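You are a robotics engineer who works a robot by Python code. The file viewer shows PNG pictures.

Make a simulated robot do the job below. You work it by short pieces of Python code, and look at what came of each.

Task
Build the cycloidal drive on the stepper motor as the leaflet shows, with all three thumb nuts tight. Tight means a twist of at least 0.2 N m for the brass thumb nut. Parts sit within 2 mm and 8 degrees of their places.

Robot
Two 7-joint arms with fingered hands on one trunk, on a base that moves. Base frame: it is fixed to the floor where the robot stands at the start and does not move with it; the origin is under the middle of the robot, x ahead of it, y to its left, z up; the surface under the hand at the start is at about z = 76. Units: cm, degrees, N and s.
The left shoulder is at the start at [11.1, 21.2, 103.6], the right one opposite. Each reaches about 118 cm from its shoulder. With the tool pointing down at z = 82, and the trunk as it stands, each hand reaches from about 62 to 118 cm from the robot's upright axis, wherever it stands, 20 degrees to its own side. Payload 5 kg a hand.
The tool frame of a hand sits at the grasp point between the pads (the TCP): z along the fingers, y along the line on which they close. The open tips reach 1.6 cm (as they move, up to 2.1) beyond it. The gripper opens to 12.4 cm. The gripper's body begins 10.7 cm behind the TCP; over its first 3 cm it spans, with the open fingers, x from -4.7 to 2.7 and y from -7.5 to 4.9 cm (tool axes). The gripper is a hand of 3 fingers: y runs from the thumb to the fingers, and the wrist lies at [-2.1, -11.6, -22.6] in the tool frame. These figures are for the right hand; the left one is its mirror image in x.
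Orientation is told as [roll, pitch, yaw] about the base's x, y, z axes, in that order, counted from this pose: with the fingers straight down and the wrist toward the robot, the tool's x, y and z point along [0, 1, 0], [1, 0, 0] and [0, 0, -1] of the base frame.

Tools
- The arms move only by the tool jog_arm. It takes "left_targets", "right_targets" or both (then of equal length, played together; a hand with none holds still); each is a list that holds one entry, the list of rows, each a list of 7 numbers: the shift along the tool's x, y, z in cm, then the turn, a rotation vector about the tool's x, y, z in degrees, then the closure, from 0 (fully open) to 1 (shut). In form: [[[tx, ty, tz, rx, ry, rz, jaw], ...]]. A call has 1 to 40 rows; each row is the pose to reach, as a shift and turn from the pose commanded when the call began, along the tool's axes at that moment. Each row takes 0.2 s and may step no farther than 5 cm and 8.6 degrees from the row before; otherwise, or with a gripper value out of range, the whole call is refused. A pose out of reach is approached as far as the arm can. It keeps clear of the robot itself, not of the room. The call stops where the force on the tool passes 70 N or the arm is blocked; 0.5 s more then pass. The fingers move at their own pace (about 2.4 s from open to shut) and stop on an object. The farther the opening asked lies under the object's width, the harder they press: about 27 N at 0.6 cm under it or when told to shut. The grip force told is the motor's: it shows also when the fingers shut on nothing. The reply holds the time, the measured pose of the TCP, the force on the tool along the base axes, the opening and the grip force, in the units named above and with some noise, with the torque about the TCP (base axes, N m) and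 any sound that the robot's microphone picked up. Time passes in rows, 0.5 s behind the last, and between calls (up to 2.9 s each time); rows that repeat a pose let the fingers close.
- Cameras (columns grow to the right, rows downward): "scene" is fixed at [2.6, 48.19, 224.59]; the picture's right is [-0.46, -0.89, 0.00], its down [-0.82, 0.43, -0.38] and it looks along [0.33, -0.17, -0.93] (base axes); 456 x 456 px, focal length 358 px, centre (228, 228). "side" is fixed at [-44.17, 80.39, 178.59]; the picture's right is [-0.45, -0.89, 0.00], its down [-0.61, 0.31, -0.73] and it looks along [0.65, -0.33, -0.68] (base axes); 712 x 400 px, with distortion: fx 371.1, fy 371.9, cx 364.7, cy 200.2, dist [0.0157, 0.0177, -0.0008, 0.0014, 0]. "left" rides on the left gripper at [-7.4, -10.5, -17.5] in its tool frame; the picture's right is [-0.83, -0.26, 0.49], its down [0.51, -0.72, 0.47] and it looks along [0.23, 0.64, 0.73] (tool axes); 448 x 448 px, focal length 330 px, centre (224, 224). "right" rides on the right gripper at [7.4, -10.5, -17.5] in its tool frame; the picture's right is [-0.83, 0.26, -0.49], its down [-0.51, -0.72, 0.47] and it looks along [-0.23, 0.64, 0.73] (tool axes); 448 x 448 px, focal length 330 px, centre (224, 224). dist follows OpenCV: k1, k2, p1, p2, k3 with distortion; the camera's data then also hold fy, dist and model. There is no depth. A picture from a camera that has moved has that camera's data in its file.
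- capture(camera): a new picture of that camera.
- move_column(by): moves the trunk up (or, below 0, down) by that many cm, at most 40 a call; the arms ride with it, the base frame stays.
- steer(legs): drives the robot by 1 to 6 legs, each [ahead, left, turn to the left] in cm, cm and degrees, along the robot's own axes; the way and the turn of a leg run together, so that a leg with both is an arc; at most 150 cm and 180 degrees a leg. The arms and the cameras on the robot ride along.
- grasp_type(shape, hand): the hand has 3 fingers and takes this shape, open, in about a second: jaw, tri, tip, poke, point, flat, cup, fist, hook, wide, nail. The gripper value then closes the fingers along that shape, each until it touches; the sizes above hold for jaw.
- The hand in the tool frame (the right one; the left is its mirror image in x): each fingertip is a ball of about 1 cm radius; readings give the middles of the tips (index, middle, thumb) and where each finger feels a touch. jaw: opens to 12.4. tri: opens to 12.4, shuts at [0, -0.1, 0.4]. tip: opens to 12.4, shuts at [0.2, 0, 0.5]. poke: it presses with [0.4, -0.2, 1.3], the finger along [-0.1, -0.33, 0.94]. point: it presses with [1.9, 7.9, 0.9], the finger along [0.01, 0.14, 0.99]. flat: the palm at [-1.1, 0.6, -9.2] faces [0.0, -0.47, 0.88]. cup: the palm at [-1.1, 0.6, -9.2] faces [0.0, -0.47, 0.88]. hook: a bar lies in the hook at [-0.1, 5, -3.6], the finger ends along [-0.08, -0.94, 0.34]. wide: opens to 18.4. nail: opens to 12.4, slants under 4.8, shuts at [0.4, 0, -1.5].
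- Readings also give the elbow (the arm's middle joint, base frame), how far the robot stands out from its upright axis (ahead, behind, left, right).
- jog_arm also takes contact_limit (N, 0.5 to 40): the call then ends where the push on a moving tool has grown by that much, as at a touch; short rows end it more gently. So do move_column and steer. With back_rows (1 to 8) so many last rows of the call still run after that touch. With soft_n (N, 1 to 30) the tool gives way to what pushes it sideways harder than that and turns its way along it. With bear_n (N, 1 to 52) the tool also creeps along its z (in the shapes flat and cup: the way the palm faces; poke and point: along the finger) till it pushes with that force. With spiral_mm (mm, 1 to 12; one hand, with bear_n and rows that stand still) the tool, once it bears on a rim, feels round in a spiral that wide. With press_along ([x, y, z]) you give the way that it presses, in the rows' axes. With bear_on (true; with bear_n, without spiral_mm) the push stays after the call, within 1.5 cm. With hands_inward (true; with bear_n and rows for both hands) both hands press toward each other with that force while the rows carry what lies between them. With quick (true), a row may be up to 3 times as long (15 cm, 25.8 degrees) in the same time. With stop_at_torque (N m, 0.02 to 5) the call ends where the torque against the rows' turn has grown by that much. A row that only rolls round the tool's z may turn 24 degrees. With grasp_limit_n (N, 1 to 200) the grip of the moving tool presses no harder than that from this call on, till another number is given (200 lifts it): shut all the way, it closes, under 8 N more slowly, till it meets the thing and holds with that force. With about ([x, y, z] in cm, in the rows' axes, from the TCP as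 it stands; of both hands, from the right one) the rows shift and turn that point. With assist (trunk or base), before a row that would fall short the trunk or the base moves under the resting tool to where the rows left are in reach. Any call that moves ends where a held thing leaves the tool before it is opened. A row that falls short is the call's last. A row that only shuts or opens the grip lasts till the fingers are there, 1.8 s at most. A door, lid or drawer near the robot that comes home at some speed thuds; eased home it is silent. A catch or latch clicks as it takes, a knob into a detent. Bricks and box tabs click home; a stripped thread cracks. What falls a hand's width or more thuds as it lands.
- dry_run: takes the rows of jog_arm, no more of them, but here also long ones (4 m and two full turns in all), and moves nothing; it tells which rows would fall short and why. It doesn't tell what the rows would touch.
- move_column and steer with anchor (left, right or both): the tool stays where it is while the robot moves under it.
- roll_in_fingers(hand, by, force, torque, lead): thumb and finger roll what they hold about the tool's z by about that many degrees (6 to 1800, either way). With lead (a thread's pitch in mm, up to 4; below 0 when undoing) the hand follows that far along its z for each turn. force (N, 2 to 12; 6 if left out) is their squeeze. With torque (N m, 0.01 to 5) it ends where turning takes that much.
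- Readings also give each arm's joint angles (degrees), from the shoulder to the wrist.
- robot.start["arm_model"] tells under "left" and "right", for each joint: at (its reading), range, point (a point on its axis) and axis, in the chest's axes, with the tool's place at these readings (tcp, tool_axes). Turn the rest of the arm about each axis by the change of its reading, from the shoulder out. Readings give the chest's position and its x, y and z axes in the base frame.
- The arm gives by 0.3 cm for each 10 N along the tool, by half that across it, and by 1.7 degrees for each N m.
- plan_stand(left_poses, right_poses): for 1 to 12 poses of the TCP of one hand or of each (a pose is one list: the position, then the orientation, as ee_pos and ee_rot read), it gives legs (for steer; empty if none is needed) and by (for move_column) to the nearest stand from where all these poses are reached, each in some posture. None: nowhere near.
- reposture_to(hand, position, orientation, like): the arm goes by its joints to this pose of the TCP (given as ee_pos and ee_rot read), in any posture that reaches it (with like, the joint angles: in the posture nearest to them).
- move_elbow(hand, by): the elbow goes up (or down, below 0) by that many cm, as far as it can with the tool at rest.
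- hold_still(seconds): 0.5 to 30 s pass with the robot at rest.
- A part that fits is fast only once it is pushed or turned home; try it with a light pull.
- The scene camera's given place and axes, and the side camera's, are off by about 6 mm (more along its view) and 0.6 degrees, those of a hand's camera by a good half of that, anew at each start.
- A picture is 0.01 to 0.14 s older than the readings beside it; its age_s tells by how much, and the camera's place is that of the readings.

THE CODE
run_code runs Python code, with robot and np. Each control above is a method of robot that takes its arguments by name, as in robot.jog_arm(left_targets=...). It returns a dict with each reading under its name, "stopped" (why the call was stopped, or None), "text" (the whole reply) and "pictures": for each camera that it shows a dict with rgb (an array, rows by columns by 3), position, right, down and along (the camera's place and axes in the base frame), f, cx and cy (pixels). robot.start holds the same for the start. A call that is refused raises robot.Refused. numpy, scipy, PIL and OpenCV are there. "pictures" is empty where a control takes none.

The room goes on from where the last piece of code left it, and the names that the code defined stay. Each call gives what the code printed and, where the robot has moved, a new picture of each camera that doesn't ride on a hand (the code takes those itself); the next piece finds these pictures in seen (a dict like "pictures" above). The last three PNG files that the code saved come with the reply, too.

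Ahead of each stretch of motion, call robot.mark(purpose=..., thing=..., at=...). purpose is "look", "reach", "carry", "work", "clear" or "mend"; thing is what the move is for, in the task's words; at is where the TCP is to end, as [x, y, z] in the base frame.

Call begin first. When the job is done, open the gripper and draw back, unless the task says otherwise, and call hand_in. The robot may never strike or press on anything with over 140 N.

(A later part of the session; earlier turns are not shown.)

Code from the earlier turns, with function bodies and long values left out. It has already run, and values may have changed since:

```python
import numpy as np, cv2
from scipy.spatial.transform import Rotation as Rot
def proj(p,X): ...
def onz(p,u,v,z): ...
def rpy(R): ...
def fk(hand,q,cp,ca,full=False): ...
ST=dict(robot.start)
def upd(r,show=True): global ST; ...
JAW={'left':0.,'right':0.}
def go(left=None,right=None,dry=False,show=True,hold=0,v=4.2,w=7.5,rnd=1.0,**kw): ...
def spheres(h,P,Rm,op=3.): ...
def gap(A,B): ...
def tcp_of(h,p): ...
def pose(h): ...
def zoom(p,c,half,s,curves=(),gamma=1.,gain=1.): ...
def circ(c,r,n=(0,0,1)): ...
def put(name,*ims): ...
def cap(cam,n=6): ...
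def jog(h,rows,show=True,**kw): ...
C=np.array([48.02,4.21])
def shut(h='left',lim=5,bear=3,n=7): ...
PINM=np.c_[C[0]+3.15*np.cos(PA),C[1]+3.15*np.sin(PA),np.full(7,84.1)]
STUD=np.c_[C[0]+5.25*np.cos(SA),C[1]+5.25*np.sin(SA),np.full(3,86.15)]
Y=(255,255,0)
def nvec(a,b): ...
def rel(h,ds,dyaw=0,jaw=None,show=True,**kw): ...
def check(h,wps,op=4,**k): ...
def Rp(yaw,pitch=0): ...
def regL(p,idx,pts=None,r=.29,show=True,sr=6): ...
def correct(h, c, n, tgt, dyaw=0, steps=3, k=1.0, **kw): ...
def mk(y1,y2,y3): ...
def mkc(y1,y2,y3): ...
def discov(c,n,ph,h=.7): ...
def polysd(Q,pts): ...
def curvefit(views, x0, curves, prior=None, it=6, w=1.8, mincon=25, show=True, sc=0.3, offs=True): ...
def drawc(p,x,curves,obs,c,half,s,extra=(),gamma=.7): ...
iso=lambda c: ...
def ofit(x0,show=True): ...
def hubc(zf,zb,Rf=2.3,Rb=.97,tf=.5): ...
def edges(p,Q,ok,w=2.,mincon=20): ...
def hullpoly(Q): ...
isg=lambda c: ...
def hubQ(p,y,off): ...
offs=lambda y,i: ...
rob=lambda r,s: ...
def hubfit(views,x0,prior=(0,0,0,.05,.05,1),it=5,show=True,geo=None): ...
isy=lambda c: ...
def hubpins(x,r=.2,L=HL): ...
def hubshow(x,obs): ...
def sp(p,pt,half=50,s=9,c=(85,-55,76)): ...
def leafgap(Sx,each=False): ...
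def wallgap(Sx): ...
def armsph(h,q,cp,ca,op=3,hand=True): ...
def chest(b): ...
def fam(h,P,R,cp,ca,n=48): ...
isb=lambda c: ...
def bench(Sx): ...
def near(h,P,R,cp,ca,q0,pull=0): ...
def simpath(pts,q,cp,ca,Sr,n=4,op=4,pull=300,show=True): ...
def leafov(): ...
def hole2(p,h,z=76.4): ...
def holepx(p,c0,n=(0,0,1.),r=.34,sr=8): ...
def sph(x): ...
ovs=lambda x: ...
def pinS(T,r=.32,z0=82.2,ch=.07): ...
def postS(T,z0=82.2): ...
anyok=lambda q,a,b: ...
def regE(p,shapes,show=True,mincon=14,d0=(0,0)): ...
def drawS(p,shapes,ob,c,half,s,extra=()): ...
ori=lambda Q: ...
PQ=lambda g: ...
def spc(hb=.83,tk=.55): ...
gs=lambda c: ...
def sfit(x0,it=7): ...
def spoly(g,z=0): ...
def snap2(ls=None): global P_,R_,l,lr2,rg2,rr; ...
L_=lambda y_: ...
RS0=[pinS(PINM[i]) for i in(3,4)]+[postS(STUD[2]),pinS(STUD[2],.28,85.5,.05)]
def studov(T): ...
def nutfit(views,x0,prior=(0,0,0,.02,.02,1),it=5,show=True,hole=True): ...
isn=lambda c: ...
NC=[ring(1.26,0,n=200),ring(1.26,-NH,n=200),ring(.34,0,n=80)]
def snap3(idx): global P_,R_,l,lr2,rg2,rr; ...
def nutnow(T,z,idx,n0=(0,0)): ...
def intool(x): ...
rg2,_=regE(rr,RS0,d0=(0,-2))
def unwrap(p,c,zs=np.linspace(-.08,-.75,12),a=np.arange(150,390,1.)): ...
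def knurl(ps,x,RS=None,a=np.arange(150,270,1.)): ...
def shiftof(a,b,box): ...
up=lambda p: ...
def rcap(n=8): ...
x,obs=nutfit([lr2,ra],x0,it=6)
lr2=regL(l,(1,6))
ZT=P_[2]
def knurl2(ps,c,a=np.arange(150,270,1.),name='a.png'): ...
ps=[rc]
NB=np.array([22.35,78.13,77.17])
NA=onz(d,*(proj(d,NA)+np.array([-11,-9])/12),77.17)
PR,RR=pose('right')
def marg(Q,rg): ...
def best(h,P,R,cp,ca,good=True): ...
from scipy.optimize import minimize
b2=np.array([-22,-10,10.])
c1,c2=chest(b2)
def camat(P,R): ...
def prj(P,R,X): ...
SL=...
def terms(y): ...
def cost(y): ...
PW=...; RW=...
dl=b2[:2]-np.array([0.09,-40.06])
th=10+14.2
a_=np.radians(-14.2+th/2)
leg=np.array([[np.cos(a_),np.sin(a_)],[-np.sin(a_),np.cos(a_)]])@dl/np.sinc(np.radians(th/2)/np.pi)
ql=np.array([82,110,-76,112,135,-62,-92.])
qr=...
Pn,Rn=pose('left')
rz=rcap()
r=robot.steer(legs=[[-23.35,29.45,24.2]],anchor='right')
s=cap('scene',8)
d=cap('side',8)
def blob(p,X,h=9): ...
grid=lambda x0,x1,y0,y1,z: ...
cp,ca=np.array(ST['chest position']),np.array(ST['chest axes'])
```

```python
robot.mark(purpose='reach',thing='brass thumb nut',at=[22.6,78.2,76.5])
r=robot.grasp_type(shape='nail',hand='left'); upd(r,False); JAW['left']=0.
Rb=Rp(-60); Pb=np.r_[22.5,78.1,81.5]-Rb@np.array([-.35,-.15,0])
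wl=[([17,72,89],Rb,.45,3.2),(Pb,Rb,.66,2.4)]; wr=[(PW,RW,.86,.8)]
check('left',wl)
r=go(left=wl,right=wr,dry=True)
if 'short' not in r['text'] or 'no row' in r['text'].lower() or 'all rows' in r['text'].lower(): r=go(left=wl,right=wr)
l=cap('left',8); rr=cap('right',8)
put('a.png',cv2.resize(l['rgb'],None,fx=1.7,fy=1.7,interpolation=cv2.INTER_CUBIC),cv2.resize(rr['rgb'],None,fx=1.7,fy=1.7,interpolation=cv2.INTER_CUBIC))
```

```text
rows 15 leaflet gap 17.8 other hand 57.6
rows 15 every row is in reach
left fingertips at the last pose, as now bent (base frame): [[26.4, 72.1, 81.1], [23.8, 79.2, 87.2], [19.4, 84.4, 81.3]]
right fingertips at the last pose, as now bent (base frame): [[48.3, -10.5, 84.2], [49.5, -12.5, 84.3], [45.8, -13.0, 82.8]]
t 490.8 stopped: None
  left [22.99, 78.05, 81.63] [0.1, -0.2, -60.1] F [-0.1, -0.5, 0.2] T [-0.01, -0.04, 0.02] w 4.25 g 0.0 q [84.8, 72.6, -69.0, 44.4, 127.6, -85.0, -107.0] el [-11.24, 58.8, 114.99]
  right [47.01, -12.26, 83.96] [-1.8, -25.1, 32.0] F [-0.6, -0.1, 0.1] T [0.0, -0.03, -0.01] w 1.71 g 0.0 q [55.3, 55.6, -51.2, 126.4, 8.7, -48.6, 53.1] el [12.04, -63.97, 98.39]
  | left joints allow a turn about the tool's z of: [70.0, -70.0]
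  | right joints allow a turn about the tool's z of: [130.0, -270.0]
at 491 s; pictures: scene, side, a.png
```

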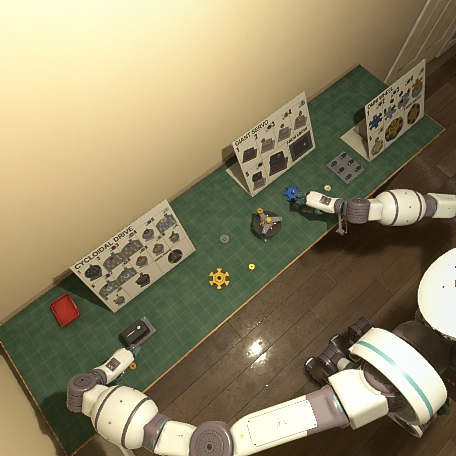

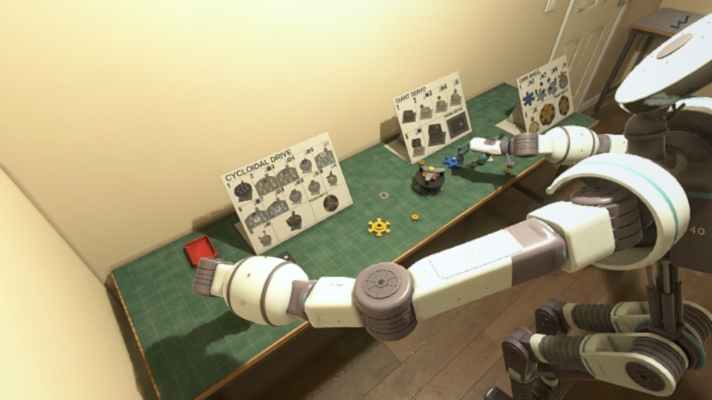

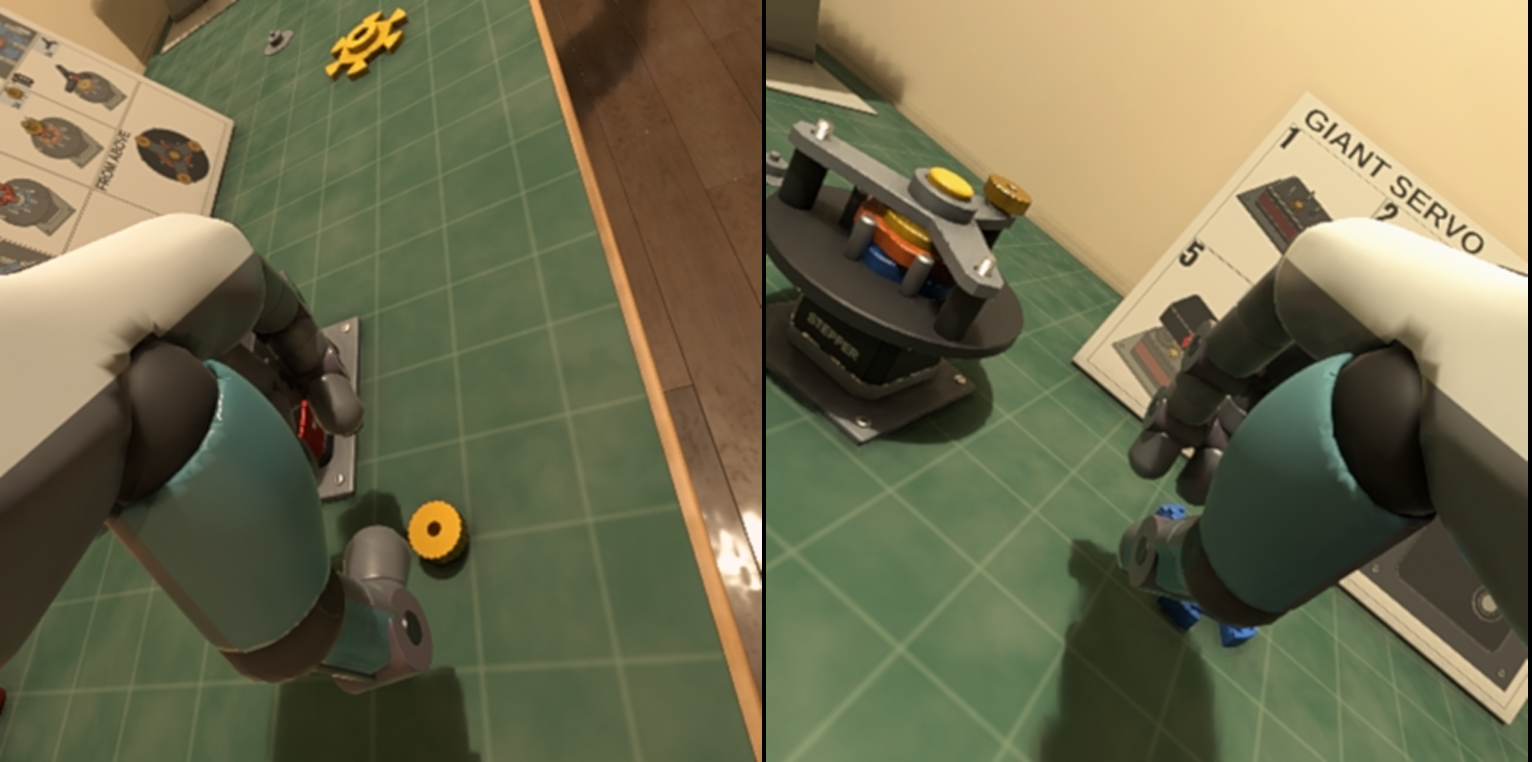

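```python
P_,R_=tcp_of('left',l)
X=onz(l,435/1.7,529/1.7,77.17)
xb,obs=nutfit([l],np.r_[X,0,0,0],prior=(0,0,50,1,1,1),it=6)
print(P_,rpy(R_),(R_.T@(xb[:3]-P_)).round(2),ST['left_fingertips'])
xf,_=nutfit([l],xb,prior=(0,0,0,1,1,1),it=4)
put('a.png',drawc(l,xb,NC,obs,xb[:3],32,10))
```

```text
nut [22.316, 78.262, 77.167, 0.139, -0.394] n [[84, 55, 31]] mad 0.18
[22.946046   78.19277371 81.57273303] [  0.13916738  -0.13455868 -59.9983914 ] [-0.52 -0.39  4.4 ] [[-0.3, 3.12, -1.43], [1.41, -0.38, -5.71], [-0.27, -3.17, -1.6]]
nut [22.461, 78.19, 76.879, -0.413, -0.272] n [[79, 55, 31]] mad 0.15
at 491 s; pictures: a.png
```

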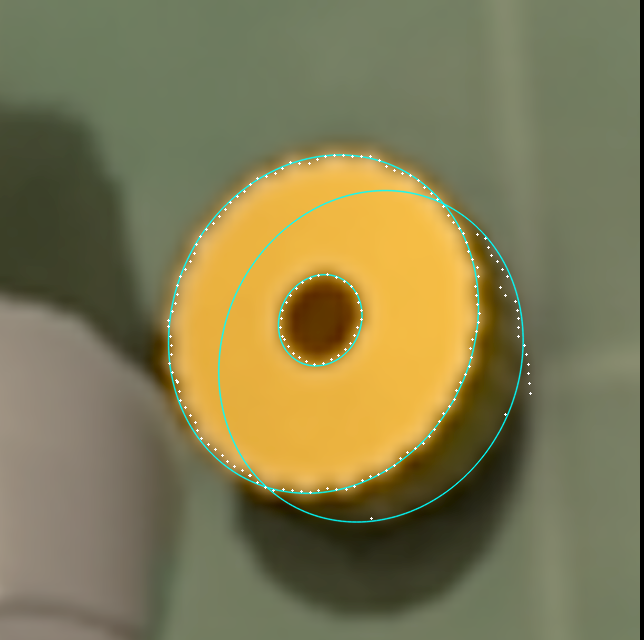

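```python
Pt=np.r_[xb[:2],76.47]-Rp(-60)@np.array([-.32,-.12,0])
r=go(left=[(Pt+[0,0,2.2],Rp(-60),.70,1.5),(Pt,Rp(-60),.72,.8)],rnd=.6,contact_limit=4)
l=cap('left',8); P_,R_=tcp_of('left',l)
xb2,obs=nutfit([l],xb,prior=(0,0,50,1,1,1),it=6)
print(P_,rpy(R_),(R_.T@(xb2[:3]-P_)).round(2),ST['left_fingertips'])
put('a.png',drawc(l,xb2,NC,obs,xb2[:3],55,7))
```

```text
t 493.3 stopped: None
  left [22.63, 78.28, 76.37] [0.2, -0.2, -60.1] F [-0.1, -0.7, 0.4] T [-0.02, -0.02, -0.02] w 3.54 g 0.1 q [80.8, 69.2, -67.8, 39.2, 128.3, -83.7, -111.3] el [-9.6, 58.03, 112.29]
  | left joints allow a turn about the tool's z of: [30.0, -70.0]
nut [22.379, 78.149, 77.166, -0.217, -0.301] n [[35, 95, 35]] mad 0.18
[22.63855564 78.21397217 76.37445994] [ 1.33897291e-01 -3.88232878e-02 -6.00144096e+01] [-0.26 -0.07 -0.79] [[-0.37, 2.79, -1.47], [1.41, -0.38, -5.71], [-0.32, -2.74, -1.57]]
at 493 s; pictures: scene, side, a.png
```

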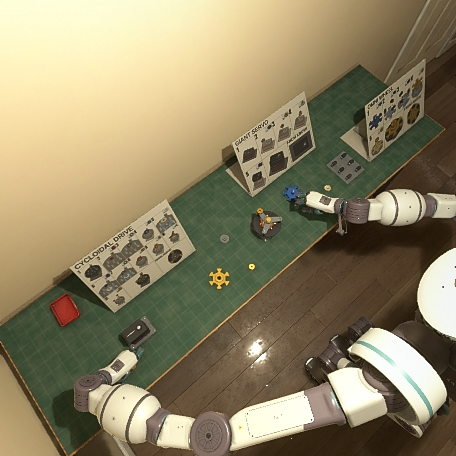

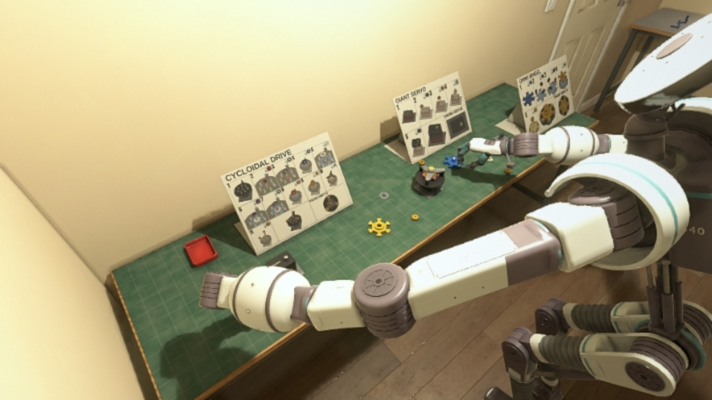

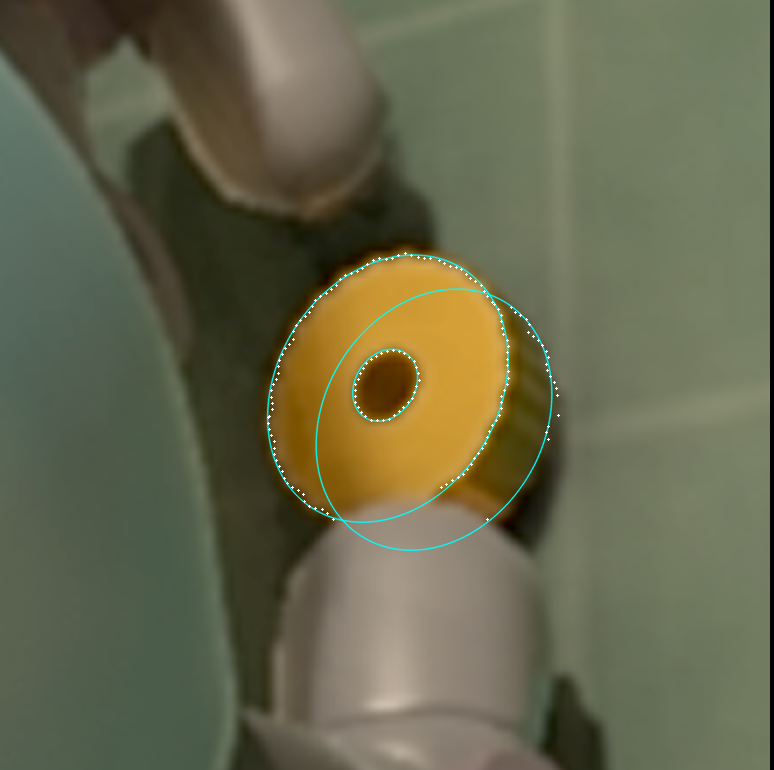

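```python
r=shut('left',5,0,3)
print(r['left_fingertips'])
robot.mark(purpose='carry',thing='brass thumb nut',at=[44.6,8.1,87.0])
r=rel('left',[[0,0,z] for z in(.4,1.1,1.9,2.8,3.6)])
l=cap('left',8); P_,R_=tcp_of('left',l)
xh=np.r_[P_+R_@np.array([-.26,-.07,-.79]),0,0,0]
xh,obs=nutfit([l],xh,prior=(0,0,10,.02,.02,1),it=6)
print(P_,rpy(R_),(R_.T@(xh[:3]-P_)).round(2),R_.T@nvec(xh[3],xh[4]))
put('a.png',drawc(l,xh,NC,obs,xh[:3],55,7))
```

```text
t 495.3 stopped: None
  left [22.57, 78.27, 76.54] [0.2, -0.1, -60.1] F [0.0, -0.3, 0.6] T [-0.05, 0.01, -0.01] w 1.54 g 3.3 q [80.9, 69.2, -67.8, 39.3, 128.3, -83.6, -111.2] el [-9.6, 58.03, 112.29]
  | left_mean force: [0.17, -0.42, 0.59]
  | left_touch: [[-0.32, 1.01, -0.7], -, [-0.3, -1.44, -0.59]]
  | right_mean force: [0.04, 0.13, -0.09]
  | left joints allow a turn about the tool's z of: [30.0, -70.0]
[[-0.44, 1.62, -1.41], [1.21, -0.39, -6.46], [-0.34, -2.15, -1.57]]
t 496.8 stopped: None
  left [22.57, 78.3, 79.95] [0.2, -0.1, -60.1] F [-0.2, -0.8, -0.6] T [-0.01, -0.04, 0.05] w 1.54 g 3.4 q [84.4, 72.2, -70.3, 43.4, 128.9, -84.1, -108.5] el [-11.11, 58.9, 114.14]
  | left_touch: [[-0.3, 1.09, -0.69], -, [-0.32, -1.55, -0.62]]
  | left joints allow a turn about the tool's z of: [70.0, -70.0]
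nut [22.324, 78.538, 80.714, 1.539, -1.696] n [[92, 27, 25]] mad 0.2
[22.68926418 78.40740232 79.97763997] [  0.20749409  -0.11291408 -59.90816416] [-0.25 -0.29 -0.74] [ 0.01200529  0.04100914 -0.99908664]
at 497 s; pictures: scene, side, a.png
```

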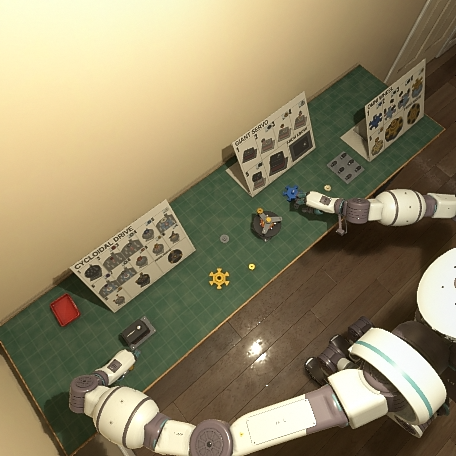

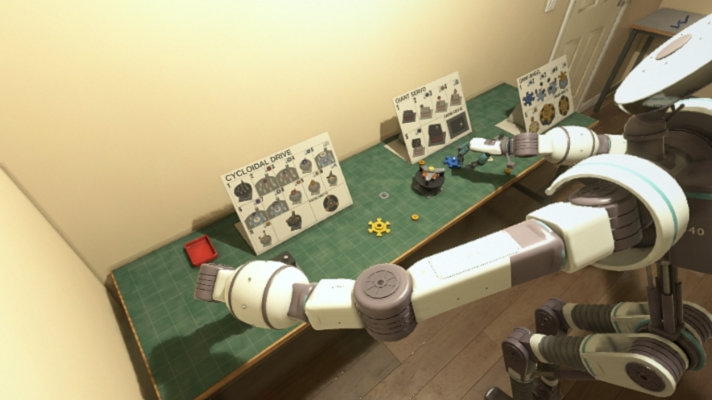

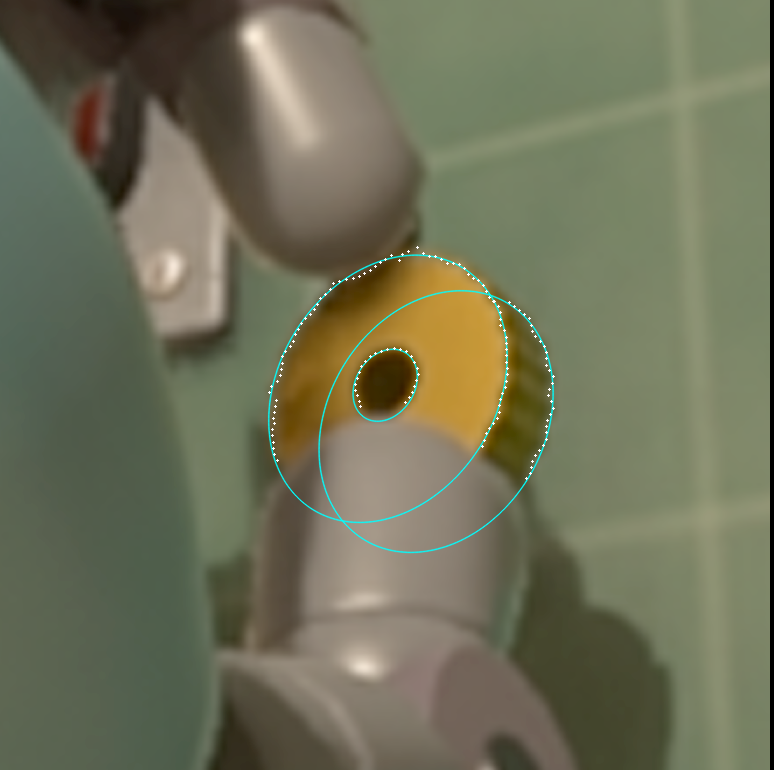

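```python
NT=np.array([-.25,-.27,-.76])
Rs=Rp(-75); T1=STUD[1]
Pt=np.r_[T1[:2],86.15+0.9+1.2]-Rs@NT
wl=[([22,68,84],Rp(-62),1,2.6),([30,40,88],Rp(-68),1,3.8),([42,13,90],Rs,1,3.6),(Pt,Rs,1,1.5)]
check('left',wl)
r=go(left=wl,dry=True)
if 'every row' in r['text']: r=go(left=wl,rnd=1.3)
l=cap('left',8); rr=cap('right',8)
RS1=[pinS(PINM[3]),pinS(PINM[4]),postS(STUD[1]),postS(STUD[2]),RS0[3]]
bestr=None
for d0 in[(0,0),(0,-3),(3,0),(-3,0),(0,3),(3,-3),(-3,-3)]:
    g,ob=regE(rr,RS1,d0=d0)
put('a.png',zoom(l,T1,110,3.4,[circ(t,.3) for t in list(PINM)+list(STUD)]),zoom(rr,[80,125],80,4.7,[circ(t,.3) for t in list(PINM)+list(STUD)]))
```

```text
rows 28 leaflet gap 17.7 other hand 10.9
rows 28 every row is in reach
left fingertips at the last pose, as now bent (base frame): [[44.6, 6.1, 88.8], [45.9, 8.5, 93.9], [43.8, 9.8, 89.0]]
t 503.1 stopped: None
  left [44.74, 7.7, 87.32] [-0.2, 0.0, -74.9] F [0.1, 0.0, -0.4] T [-0.01, 0.0, 0.02] w 1.43 g 3.1 q [96.1, 43.9, -76.3, 101.7, 94.7, -59.9, -34.9] el [10.35, 48.17, 110.03]
  | left_touch: [[-0.31, 0.96, -0.58], -, [-0.31, -1.56, -0.54]]
  | left joints allow a turn about the tool's z of: [150.0, -180.0]
shift [ 1.41 -0.98 -0.  ] n [63, 61, 93, 89, 23] mad 0.3
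shift [ 1.41 -0.98 -0.  ] n [63, 61, 93, 89, 23] mad 0.3
shift [ 1.42 -0.97 -0.01] n [61, 61, 94, 89, 23] mad 0.3
shift [-0.45  1.52  0.27] n [40, 42, 42, 76, 15] mad 0.28
shift [-0.37  1.56  0.3 ] n [44, 45, 45, 74, 17] mad 0.31
shift [ 1.41 -0.98  0.  ] n [63, 61, 93, 89, 23] mad 0.3
shift [ 1.12 -1.33  0.23] n [53, 47, 74, 96, 22] mad 0.24
at 503 s; pictures: scene, side, a.png
```

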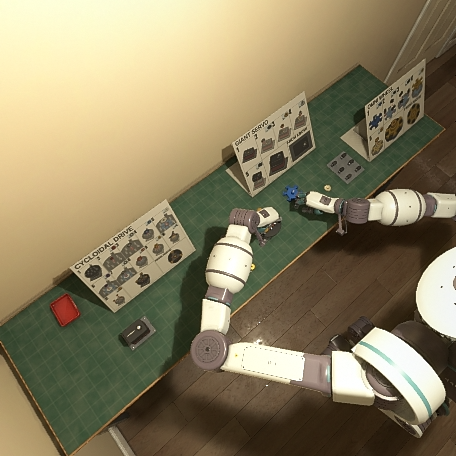

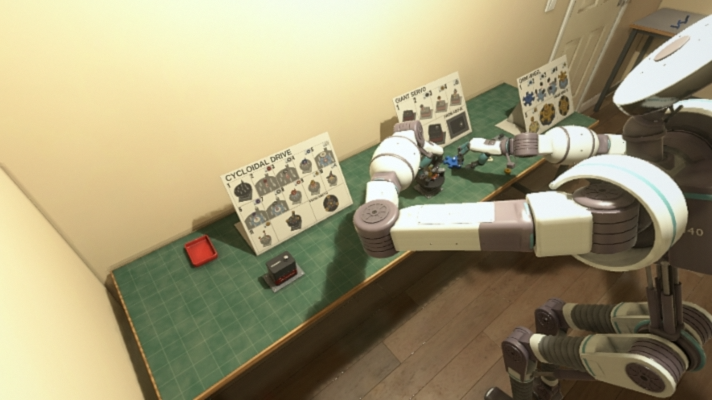

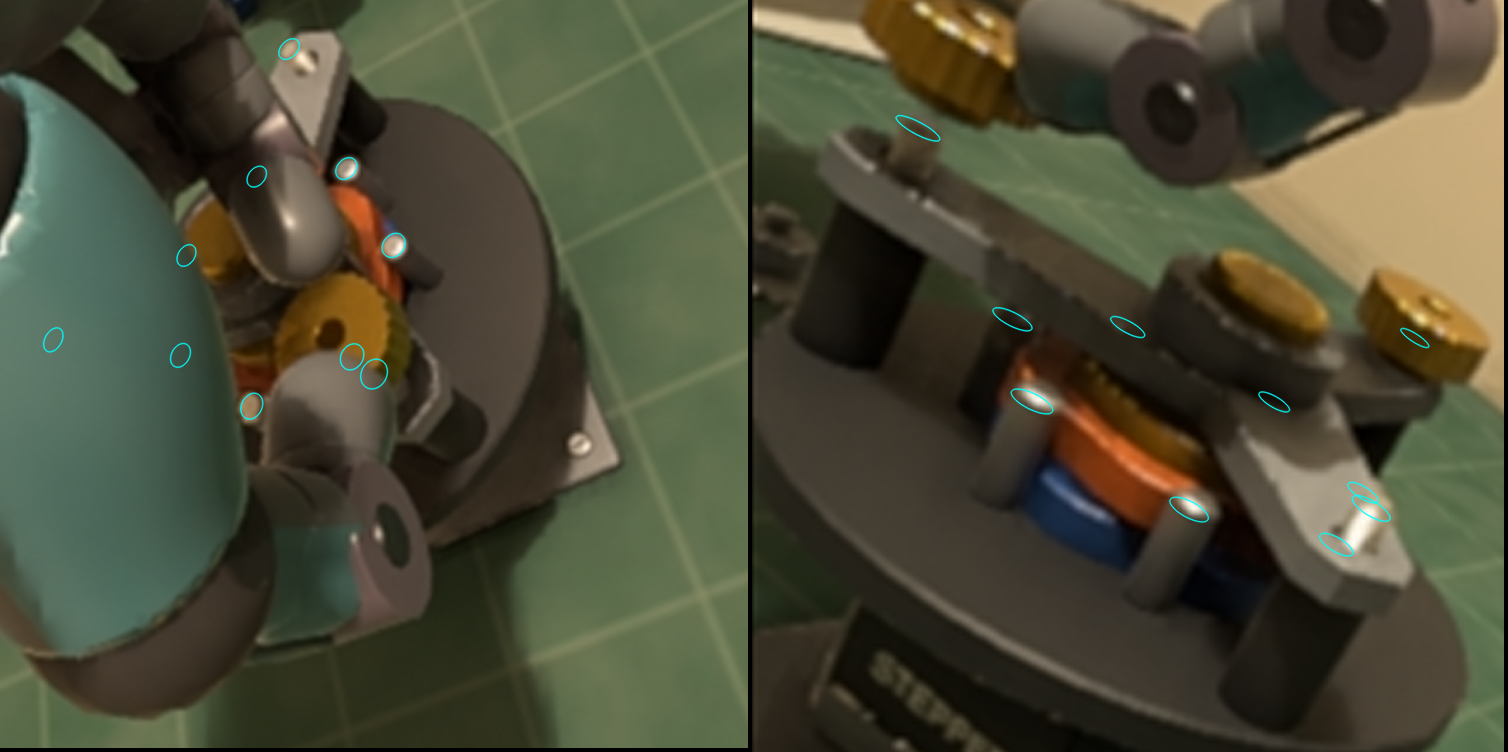

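```python
GR,ob=regE(rr,RS1,d0=(1.3,-1.1))
def meas(T,idx,x0=None,zp=0):
    global l,lr2,rg2,P_,R_,ZT
    l=cap('left',8); P_,R_=tcp_of('left',l); ZT=P_[2]; lr2=regL(l,idx); rg2=rcap()
    if x0 is None: x0=np.r_[P_+R_@NT,0,0,0]
    x,obs=nutfit([lr2,rg2],x0,prior=(0,0,zp,.02,.02,1),it=7)
    print('P',P_.round(2),'bottom off',(x[:3]-nvec(x[3],x[4])*1.2-T).round(3),'in tool',intool(x).round(2),(R_.T@(x[:3]-P_)).round(2))
    put('a.png',*[drawc(p,x,NC,obs,x[:3]-[0,0,1.2],h_,750/2/h_,studov(T)+[(circ([T[0],T[1],82.2],.68),Y)]) for p,h_ in((lr2,46),(rg2,32))]); return x
xn=meas(T1,(1,3,4))
```

```text
shift [ 1.42 -0.97 -0.01] n [62, 61, 94, 89, 23] mad 0.3
left shifts [[-0.7, 0.62], [0.12, 0.32], [0.66, 0.58]]
nut [44.453, 7.865, 87.934, 1.685, -0.357] n [[39, 62, 23], [48, 30, 1]] mad 0.23
P [44.7   7.76 87.36] bottom off [-0.049 -0.202  0.585] in tool [-0.21 -0.21 -0.57] [-0.21 -0.16 -0.57]
at 503 s; pictures: a.png
```

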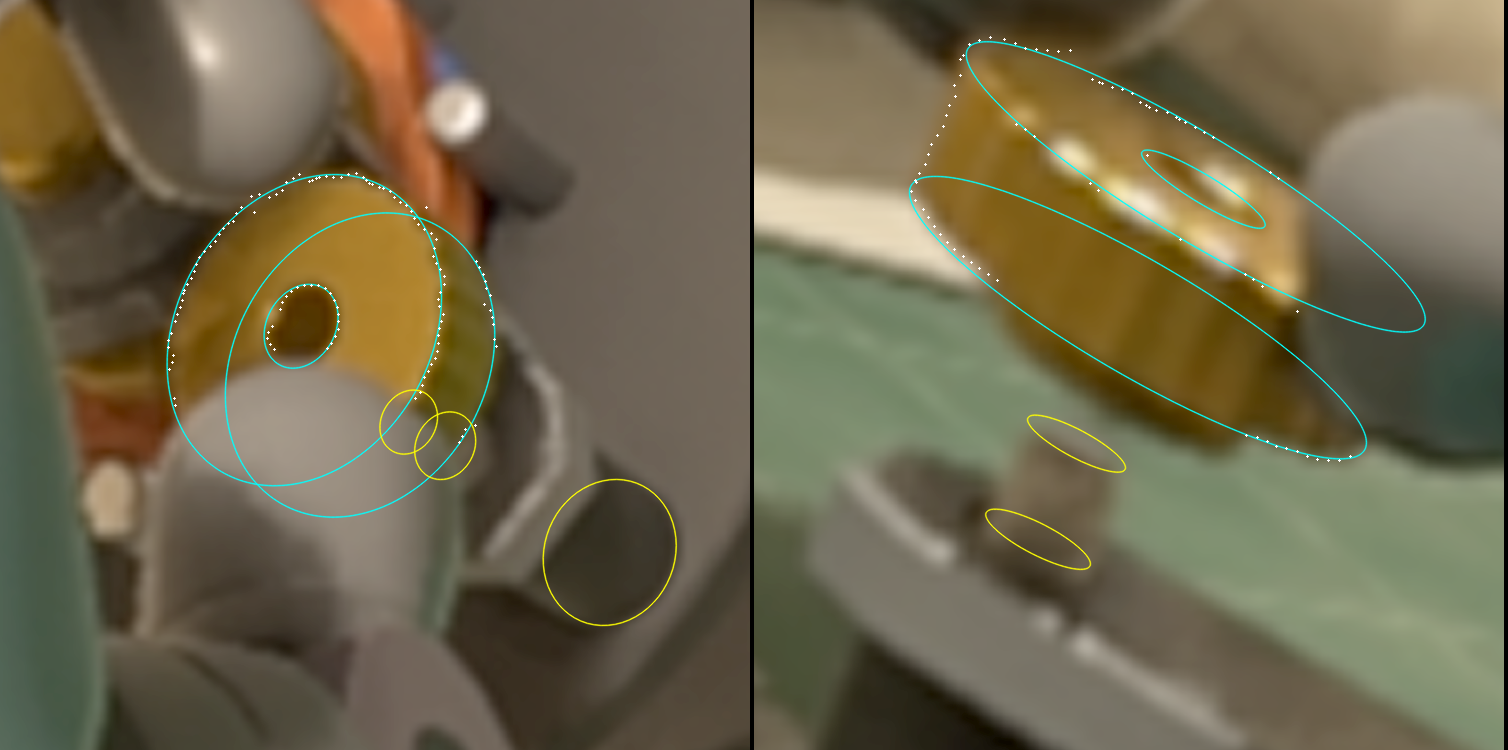

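```python
n_=nvec(xn[3],xn[4]); cb=xn[:3]-n_*1.2
r=correct('left',cb,n_,T1+[0,0,.22],steps=3)
xn=meas(T1,(1,3,4),np.r_[T1+[0,0,1.42],0,0,0])
```

```text
t 504.1 stopped: None
  left [44.66, 7.98, 87.03] [1.3, -0.7, -75.0] F [0.0, 0.1, -0.3] T [0.0, -0.01, 0.02] w 1.43 g 2.8 q [95.4, 44.7, -76.0, 102.7, 93.7, -58.4, -35.4] el [9.68, 48.83, 109.3]
  | left_touch: [[-0.32, 1.01, -0.61], -, [-0.31, -1.46, -0.6]]
  | left joints allow a turn about the tool's z of: [150.0, -180.0]
left shifts [[-0.56, 0.9], [0.28, 0.79], [1.01, 1.11]]
nut [44.344, 8.144, 87.633, 0.497, -1.16] n [[36, 60, 21], [54, 23, 3]] mad 0.24
P [44.64  8.03 86.99] bottom off [-0.133  0.094  0.283] in tool [-0.24 -0.25 -0.65] [-0.24 -0.18 -0.65]
at 504 s; pictures: scene, side, a.png
```

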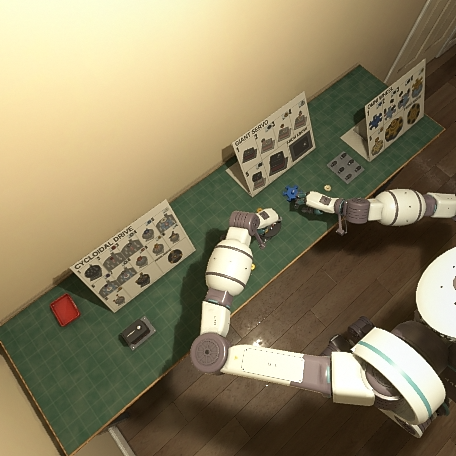

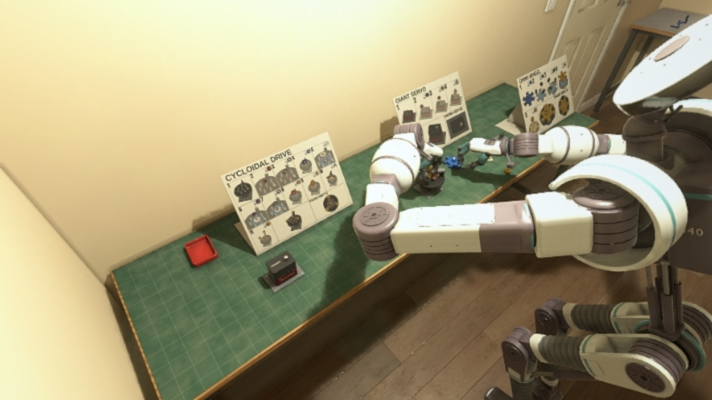

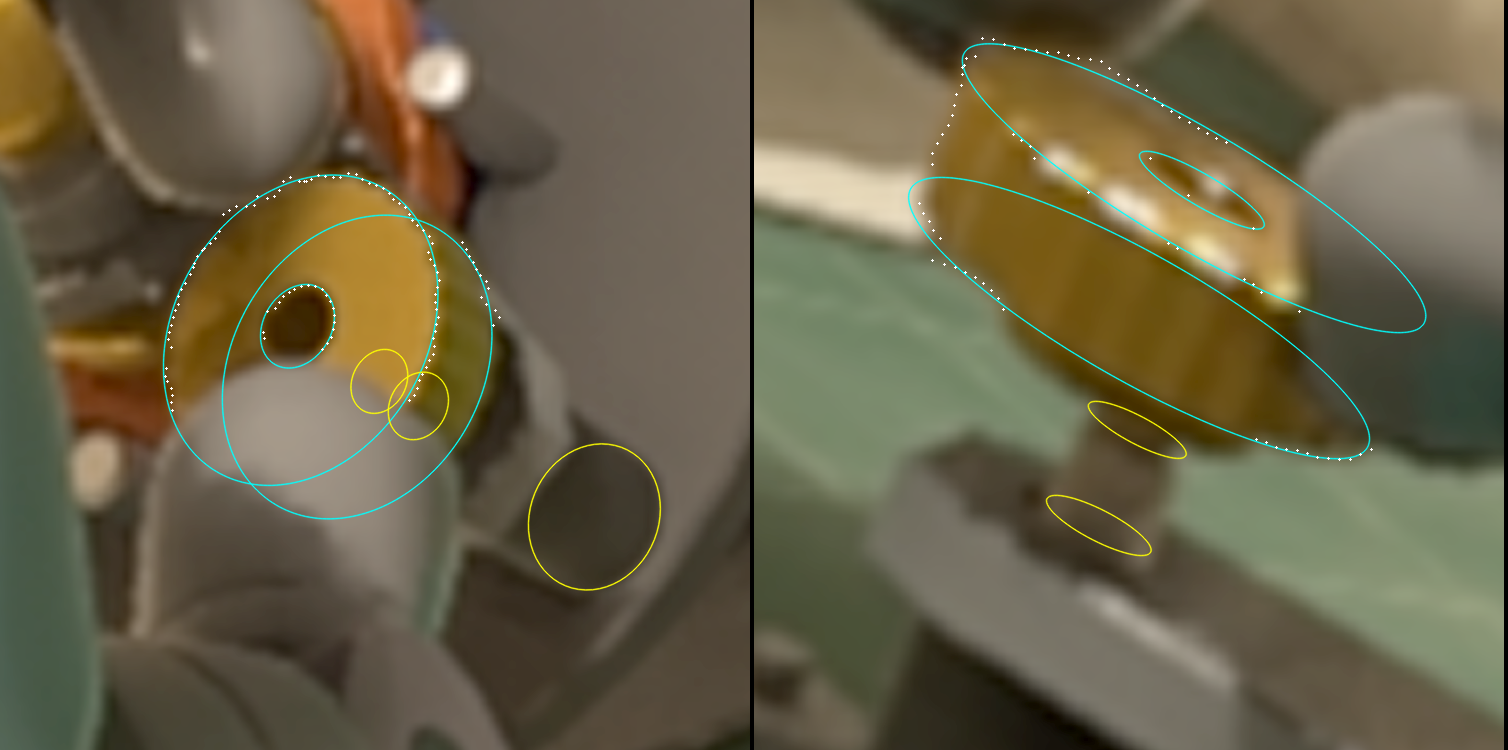

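```python
r=rel('left',[[.07,-.05,-.06],[.115,-.08,-.16]])
xn=meas(T1,(1,3,4),np.r_[T1+[0,0,1.3],0,0,0])
```

```text
t 504.8 stopped: None
  left [44.9, 7.86, 86.8] [1.3, -0.7, -75.0] F [-0.6, 0.2, -0.9] T [0.0, 0.01, 0.0] w 1.43 g 2.8 q [95.4, 44.4, -76.1, 102.4, 93.6, -58.4, -35.5] el [9.67, 48.71, 109.48]
  | left_touch: [[-0.31, 0.93, -0.6], -, [-0.25, -1.48, -0.64]]
  | left joints allow a turn about the tool's z of: [150.0, -180.0]
left shifts [[-2.17, -0.68], [-1.38, -0.66], [-0.75, -0.2]]
nut [44.509, 8.011, 87.49, -0.191, -1.805] n [[34, 60, 18], [50, 21, 4]] mad 0.22
P [44.89  7.8  86.92] bottom off [ 0.046 -0.026  0.14 ] in tool [-0.22 -0.21 -0.58] [-0.3  -0.3  -0.58]
at 505 s; pictures: scene, side, a.png
```

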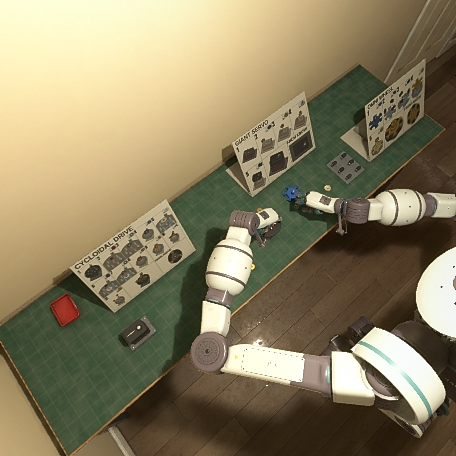

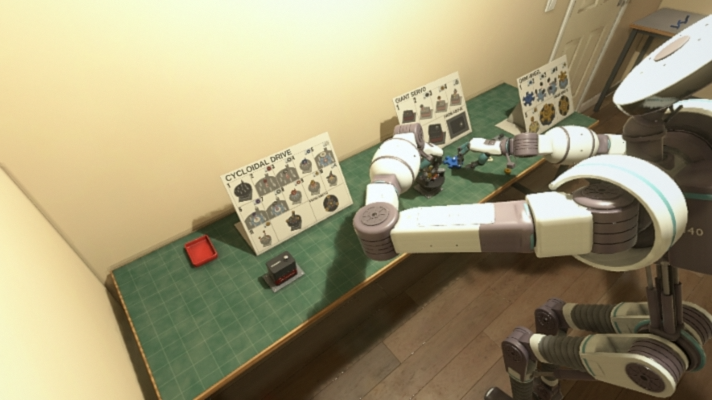

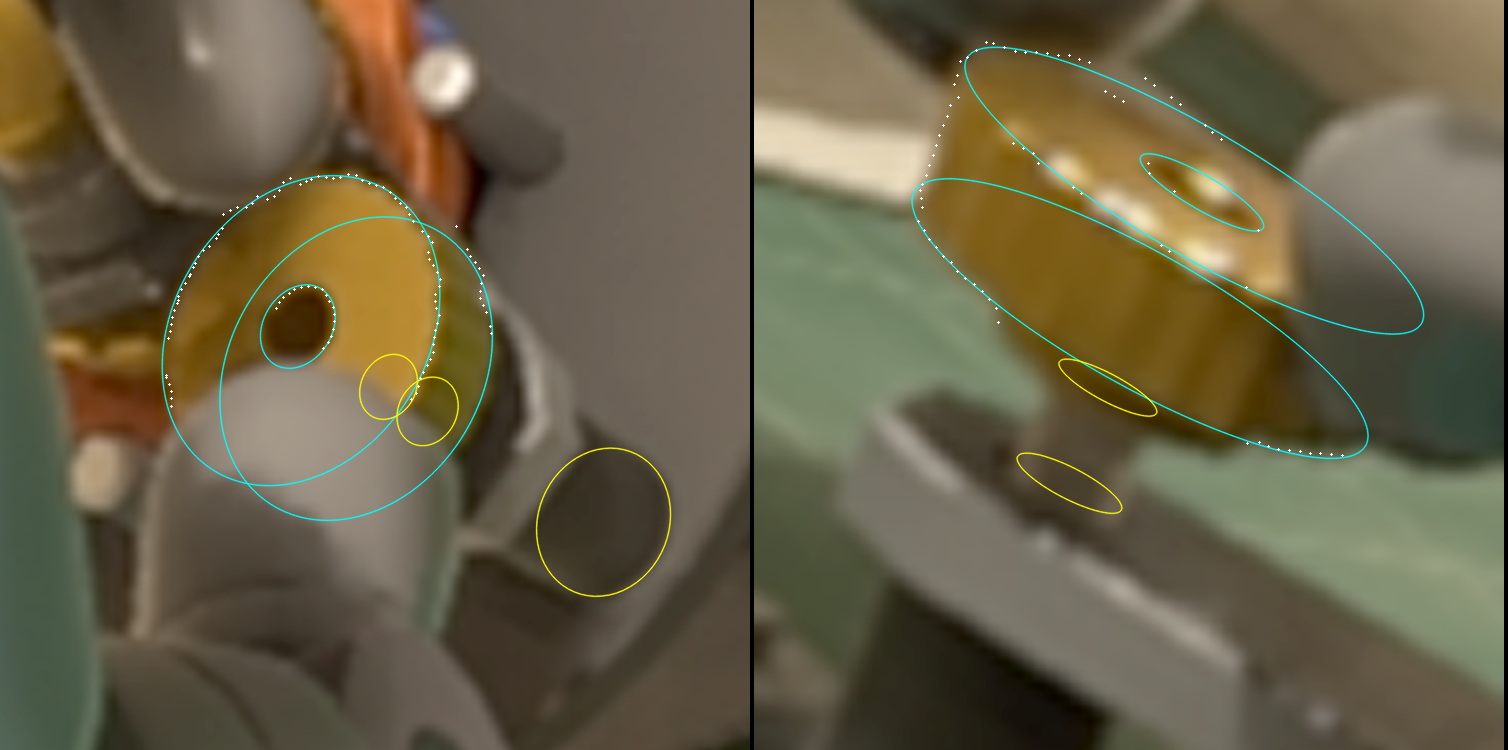

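```python
r=rel('left',[[-.02,.015,-z] for z in(.1,.2,.3,.38,.46,.54)],contact_limit=2.2)
xn=meas(T1,(1,3,4),np.r_[T1+[0,0,1.0],0,0,0])
```

```text
t 505.9 stopped: stopped in row 3 (left hand): the force on the tool changed by as much as was asked; the commanded pose now lies on the row's line, as far along as the tool got
  left [44.82, 7.86, 86.67] [1.3, -0.7, -75.0] F [0.6, 0.1, -0.1] T [-0.03, 0.01, -0.01] w 1.42 g 3.1 q [95.2, 44.4, -76.1, 102.3, 93.6, -58.4, -35.7] el [9.65, 48.91, 109.38]
  | left_touch: [[-0.35, 0.92, -0.59], -, [-0.41, -1.62, -0.63]]
  | left joints allow a turn about the tool's z of: [150.0, -180.0]
  | stopped in row 3 (left hand): the force on the tool changed by as much as was asked; the commanded pose now lies on the row's line, as far along as the tool got
left shifts [[-1.23, 0.42], [-0.69, 0.05], [-0.09, 0.37]]
nut [44.478, 8.079, 87.152, -0.112, 0.259] n [[45, 53, 24], [73, 22, 9]] mad 0.24
P [44.84  7.9  86.74] bottom off [ 0.014 -0.001 -0.198] in tool [-0.24 -0.27 -0.42] [-0.3  -0.27 -0.43]
at 506 s; pictures: scene, side, a.png
```

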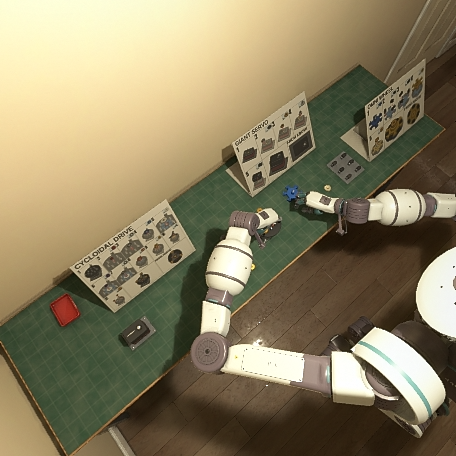

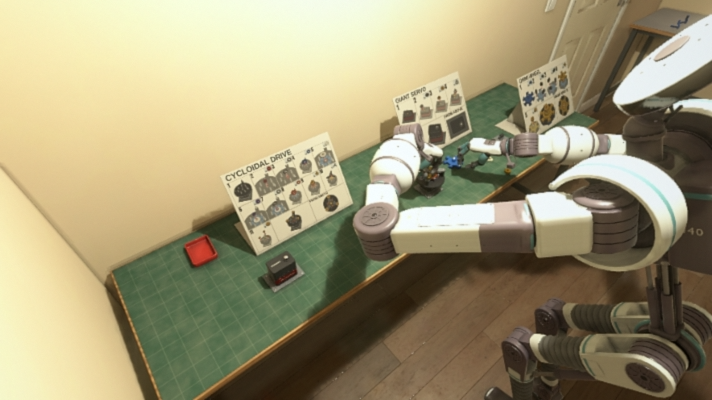

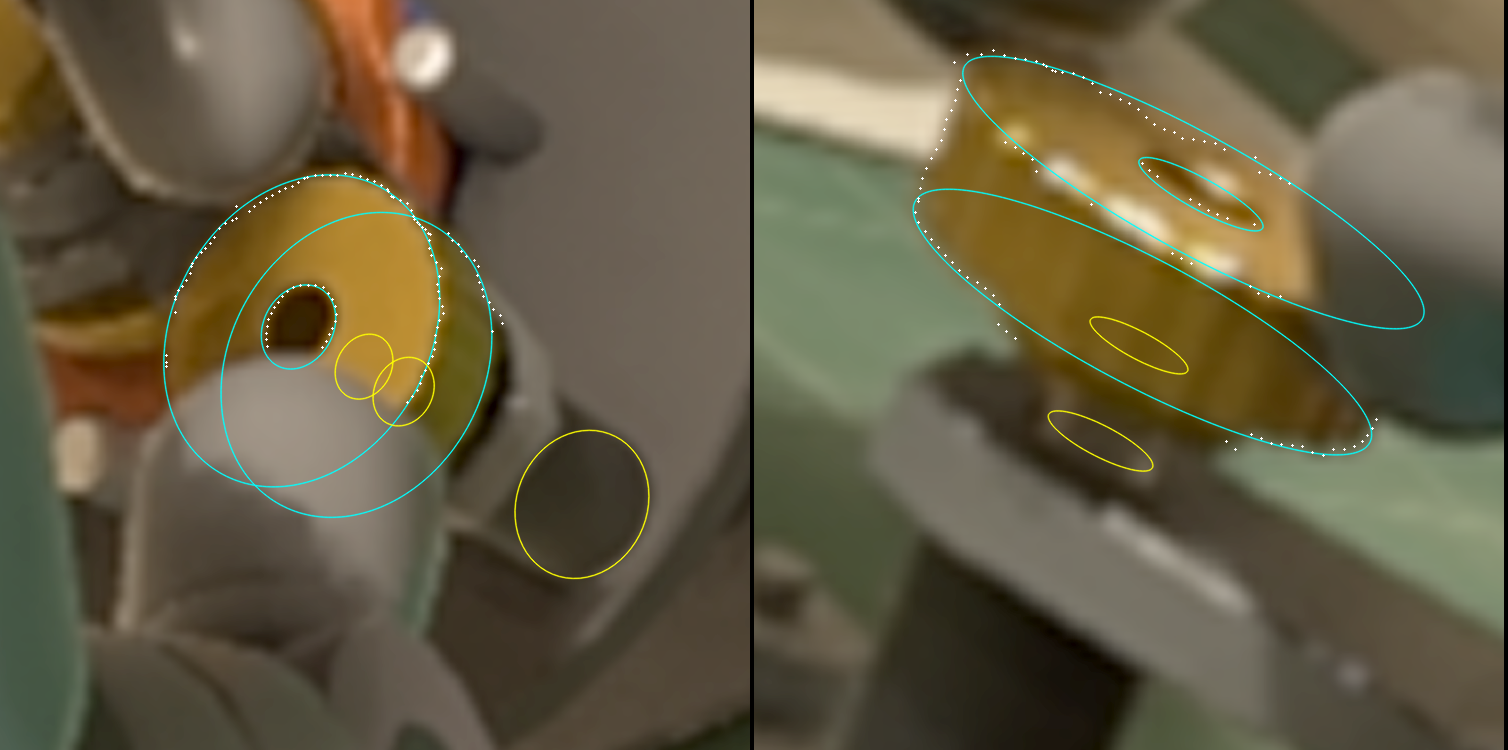

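```python
robot.mark(purpose='work',thing='brass thumb nut',at=[44.5,7.7,86.6])
n=8
rows=[[0,0,.09*min(1,(i+1)/4),0,0,7.6*(i+1),1] for i in range(n)]
Pn,Rn=pose('left'); ax=Rn.T@[0,0,-1.]
rows=[[*(ax*(.04+.05*(i+1)/n)),*(ax*7.6*(i+1)),1] for i in range(n)]
r=jog('left',rows,about=[-.26,-.27,-.4],contact_limit=5)
l=cap('left',8); rg2=rcap()
xq,obs=nutfit([rg2],xn,prior=(20,20,0,.1,.1,1),it=5)
put('a.png',zoom(l,T1,110,3.4,[circ(t,.3) for t in list(PINM)+list(STUD)]),drawc(rg2,xq,NC,obs,xq[:3]-[0,0,1.2],40,9.3,studov(T1)))
```

```text
t 508.0 stopped: None
  left [44.53, 7.7, 86.77] [1.1, -1.0, -135.9] F [0.4, -1.6, 0.8] T [0.02, -0.01, 0.02] w 1.46 g 3.6 q [98.6, 30.7, -76.5, 83.2, 111.1, -93.8, -94.7] el [18.16, 40.47, 109.25]
  | left_touch: [[-0.32, 0.94, -0.52], -, [-0.18, -1.44, -0.53]]
  | left joints allow a turn about the tool's z of: [90.0, -240.0]
nut [44.444, 8.105, 87.155, 0.698, -1.698] n [[48, 2, 0]] mad 0.1
at 508 s; pictures: scene, side, a.png
```

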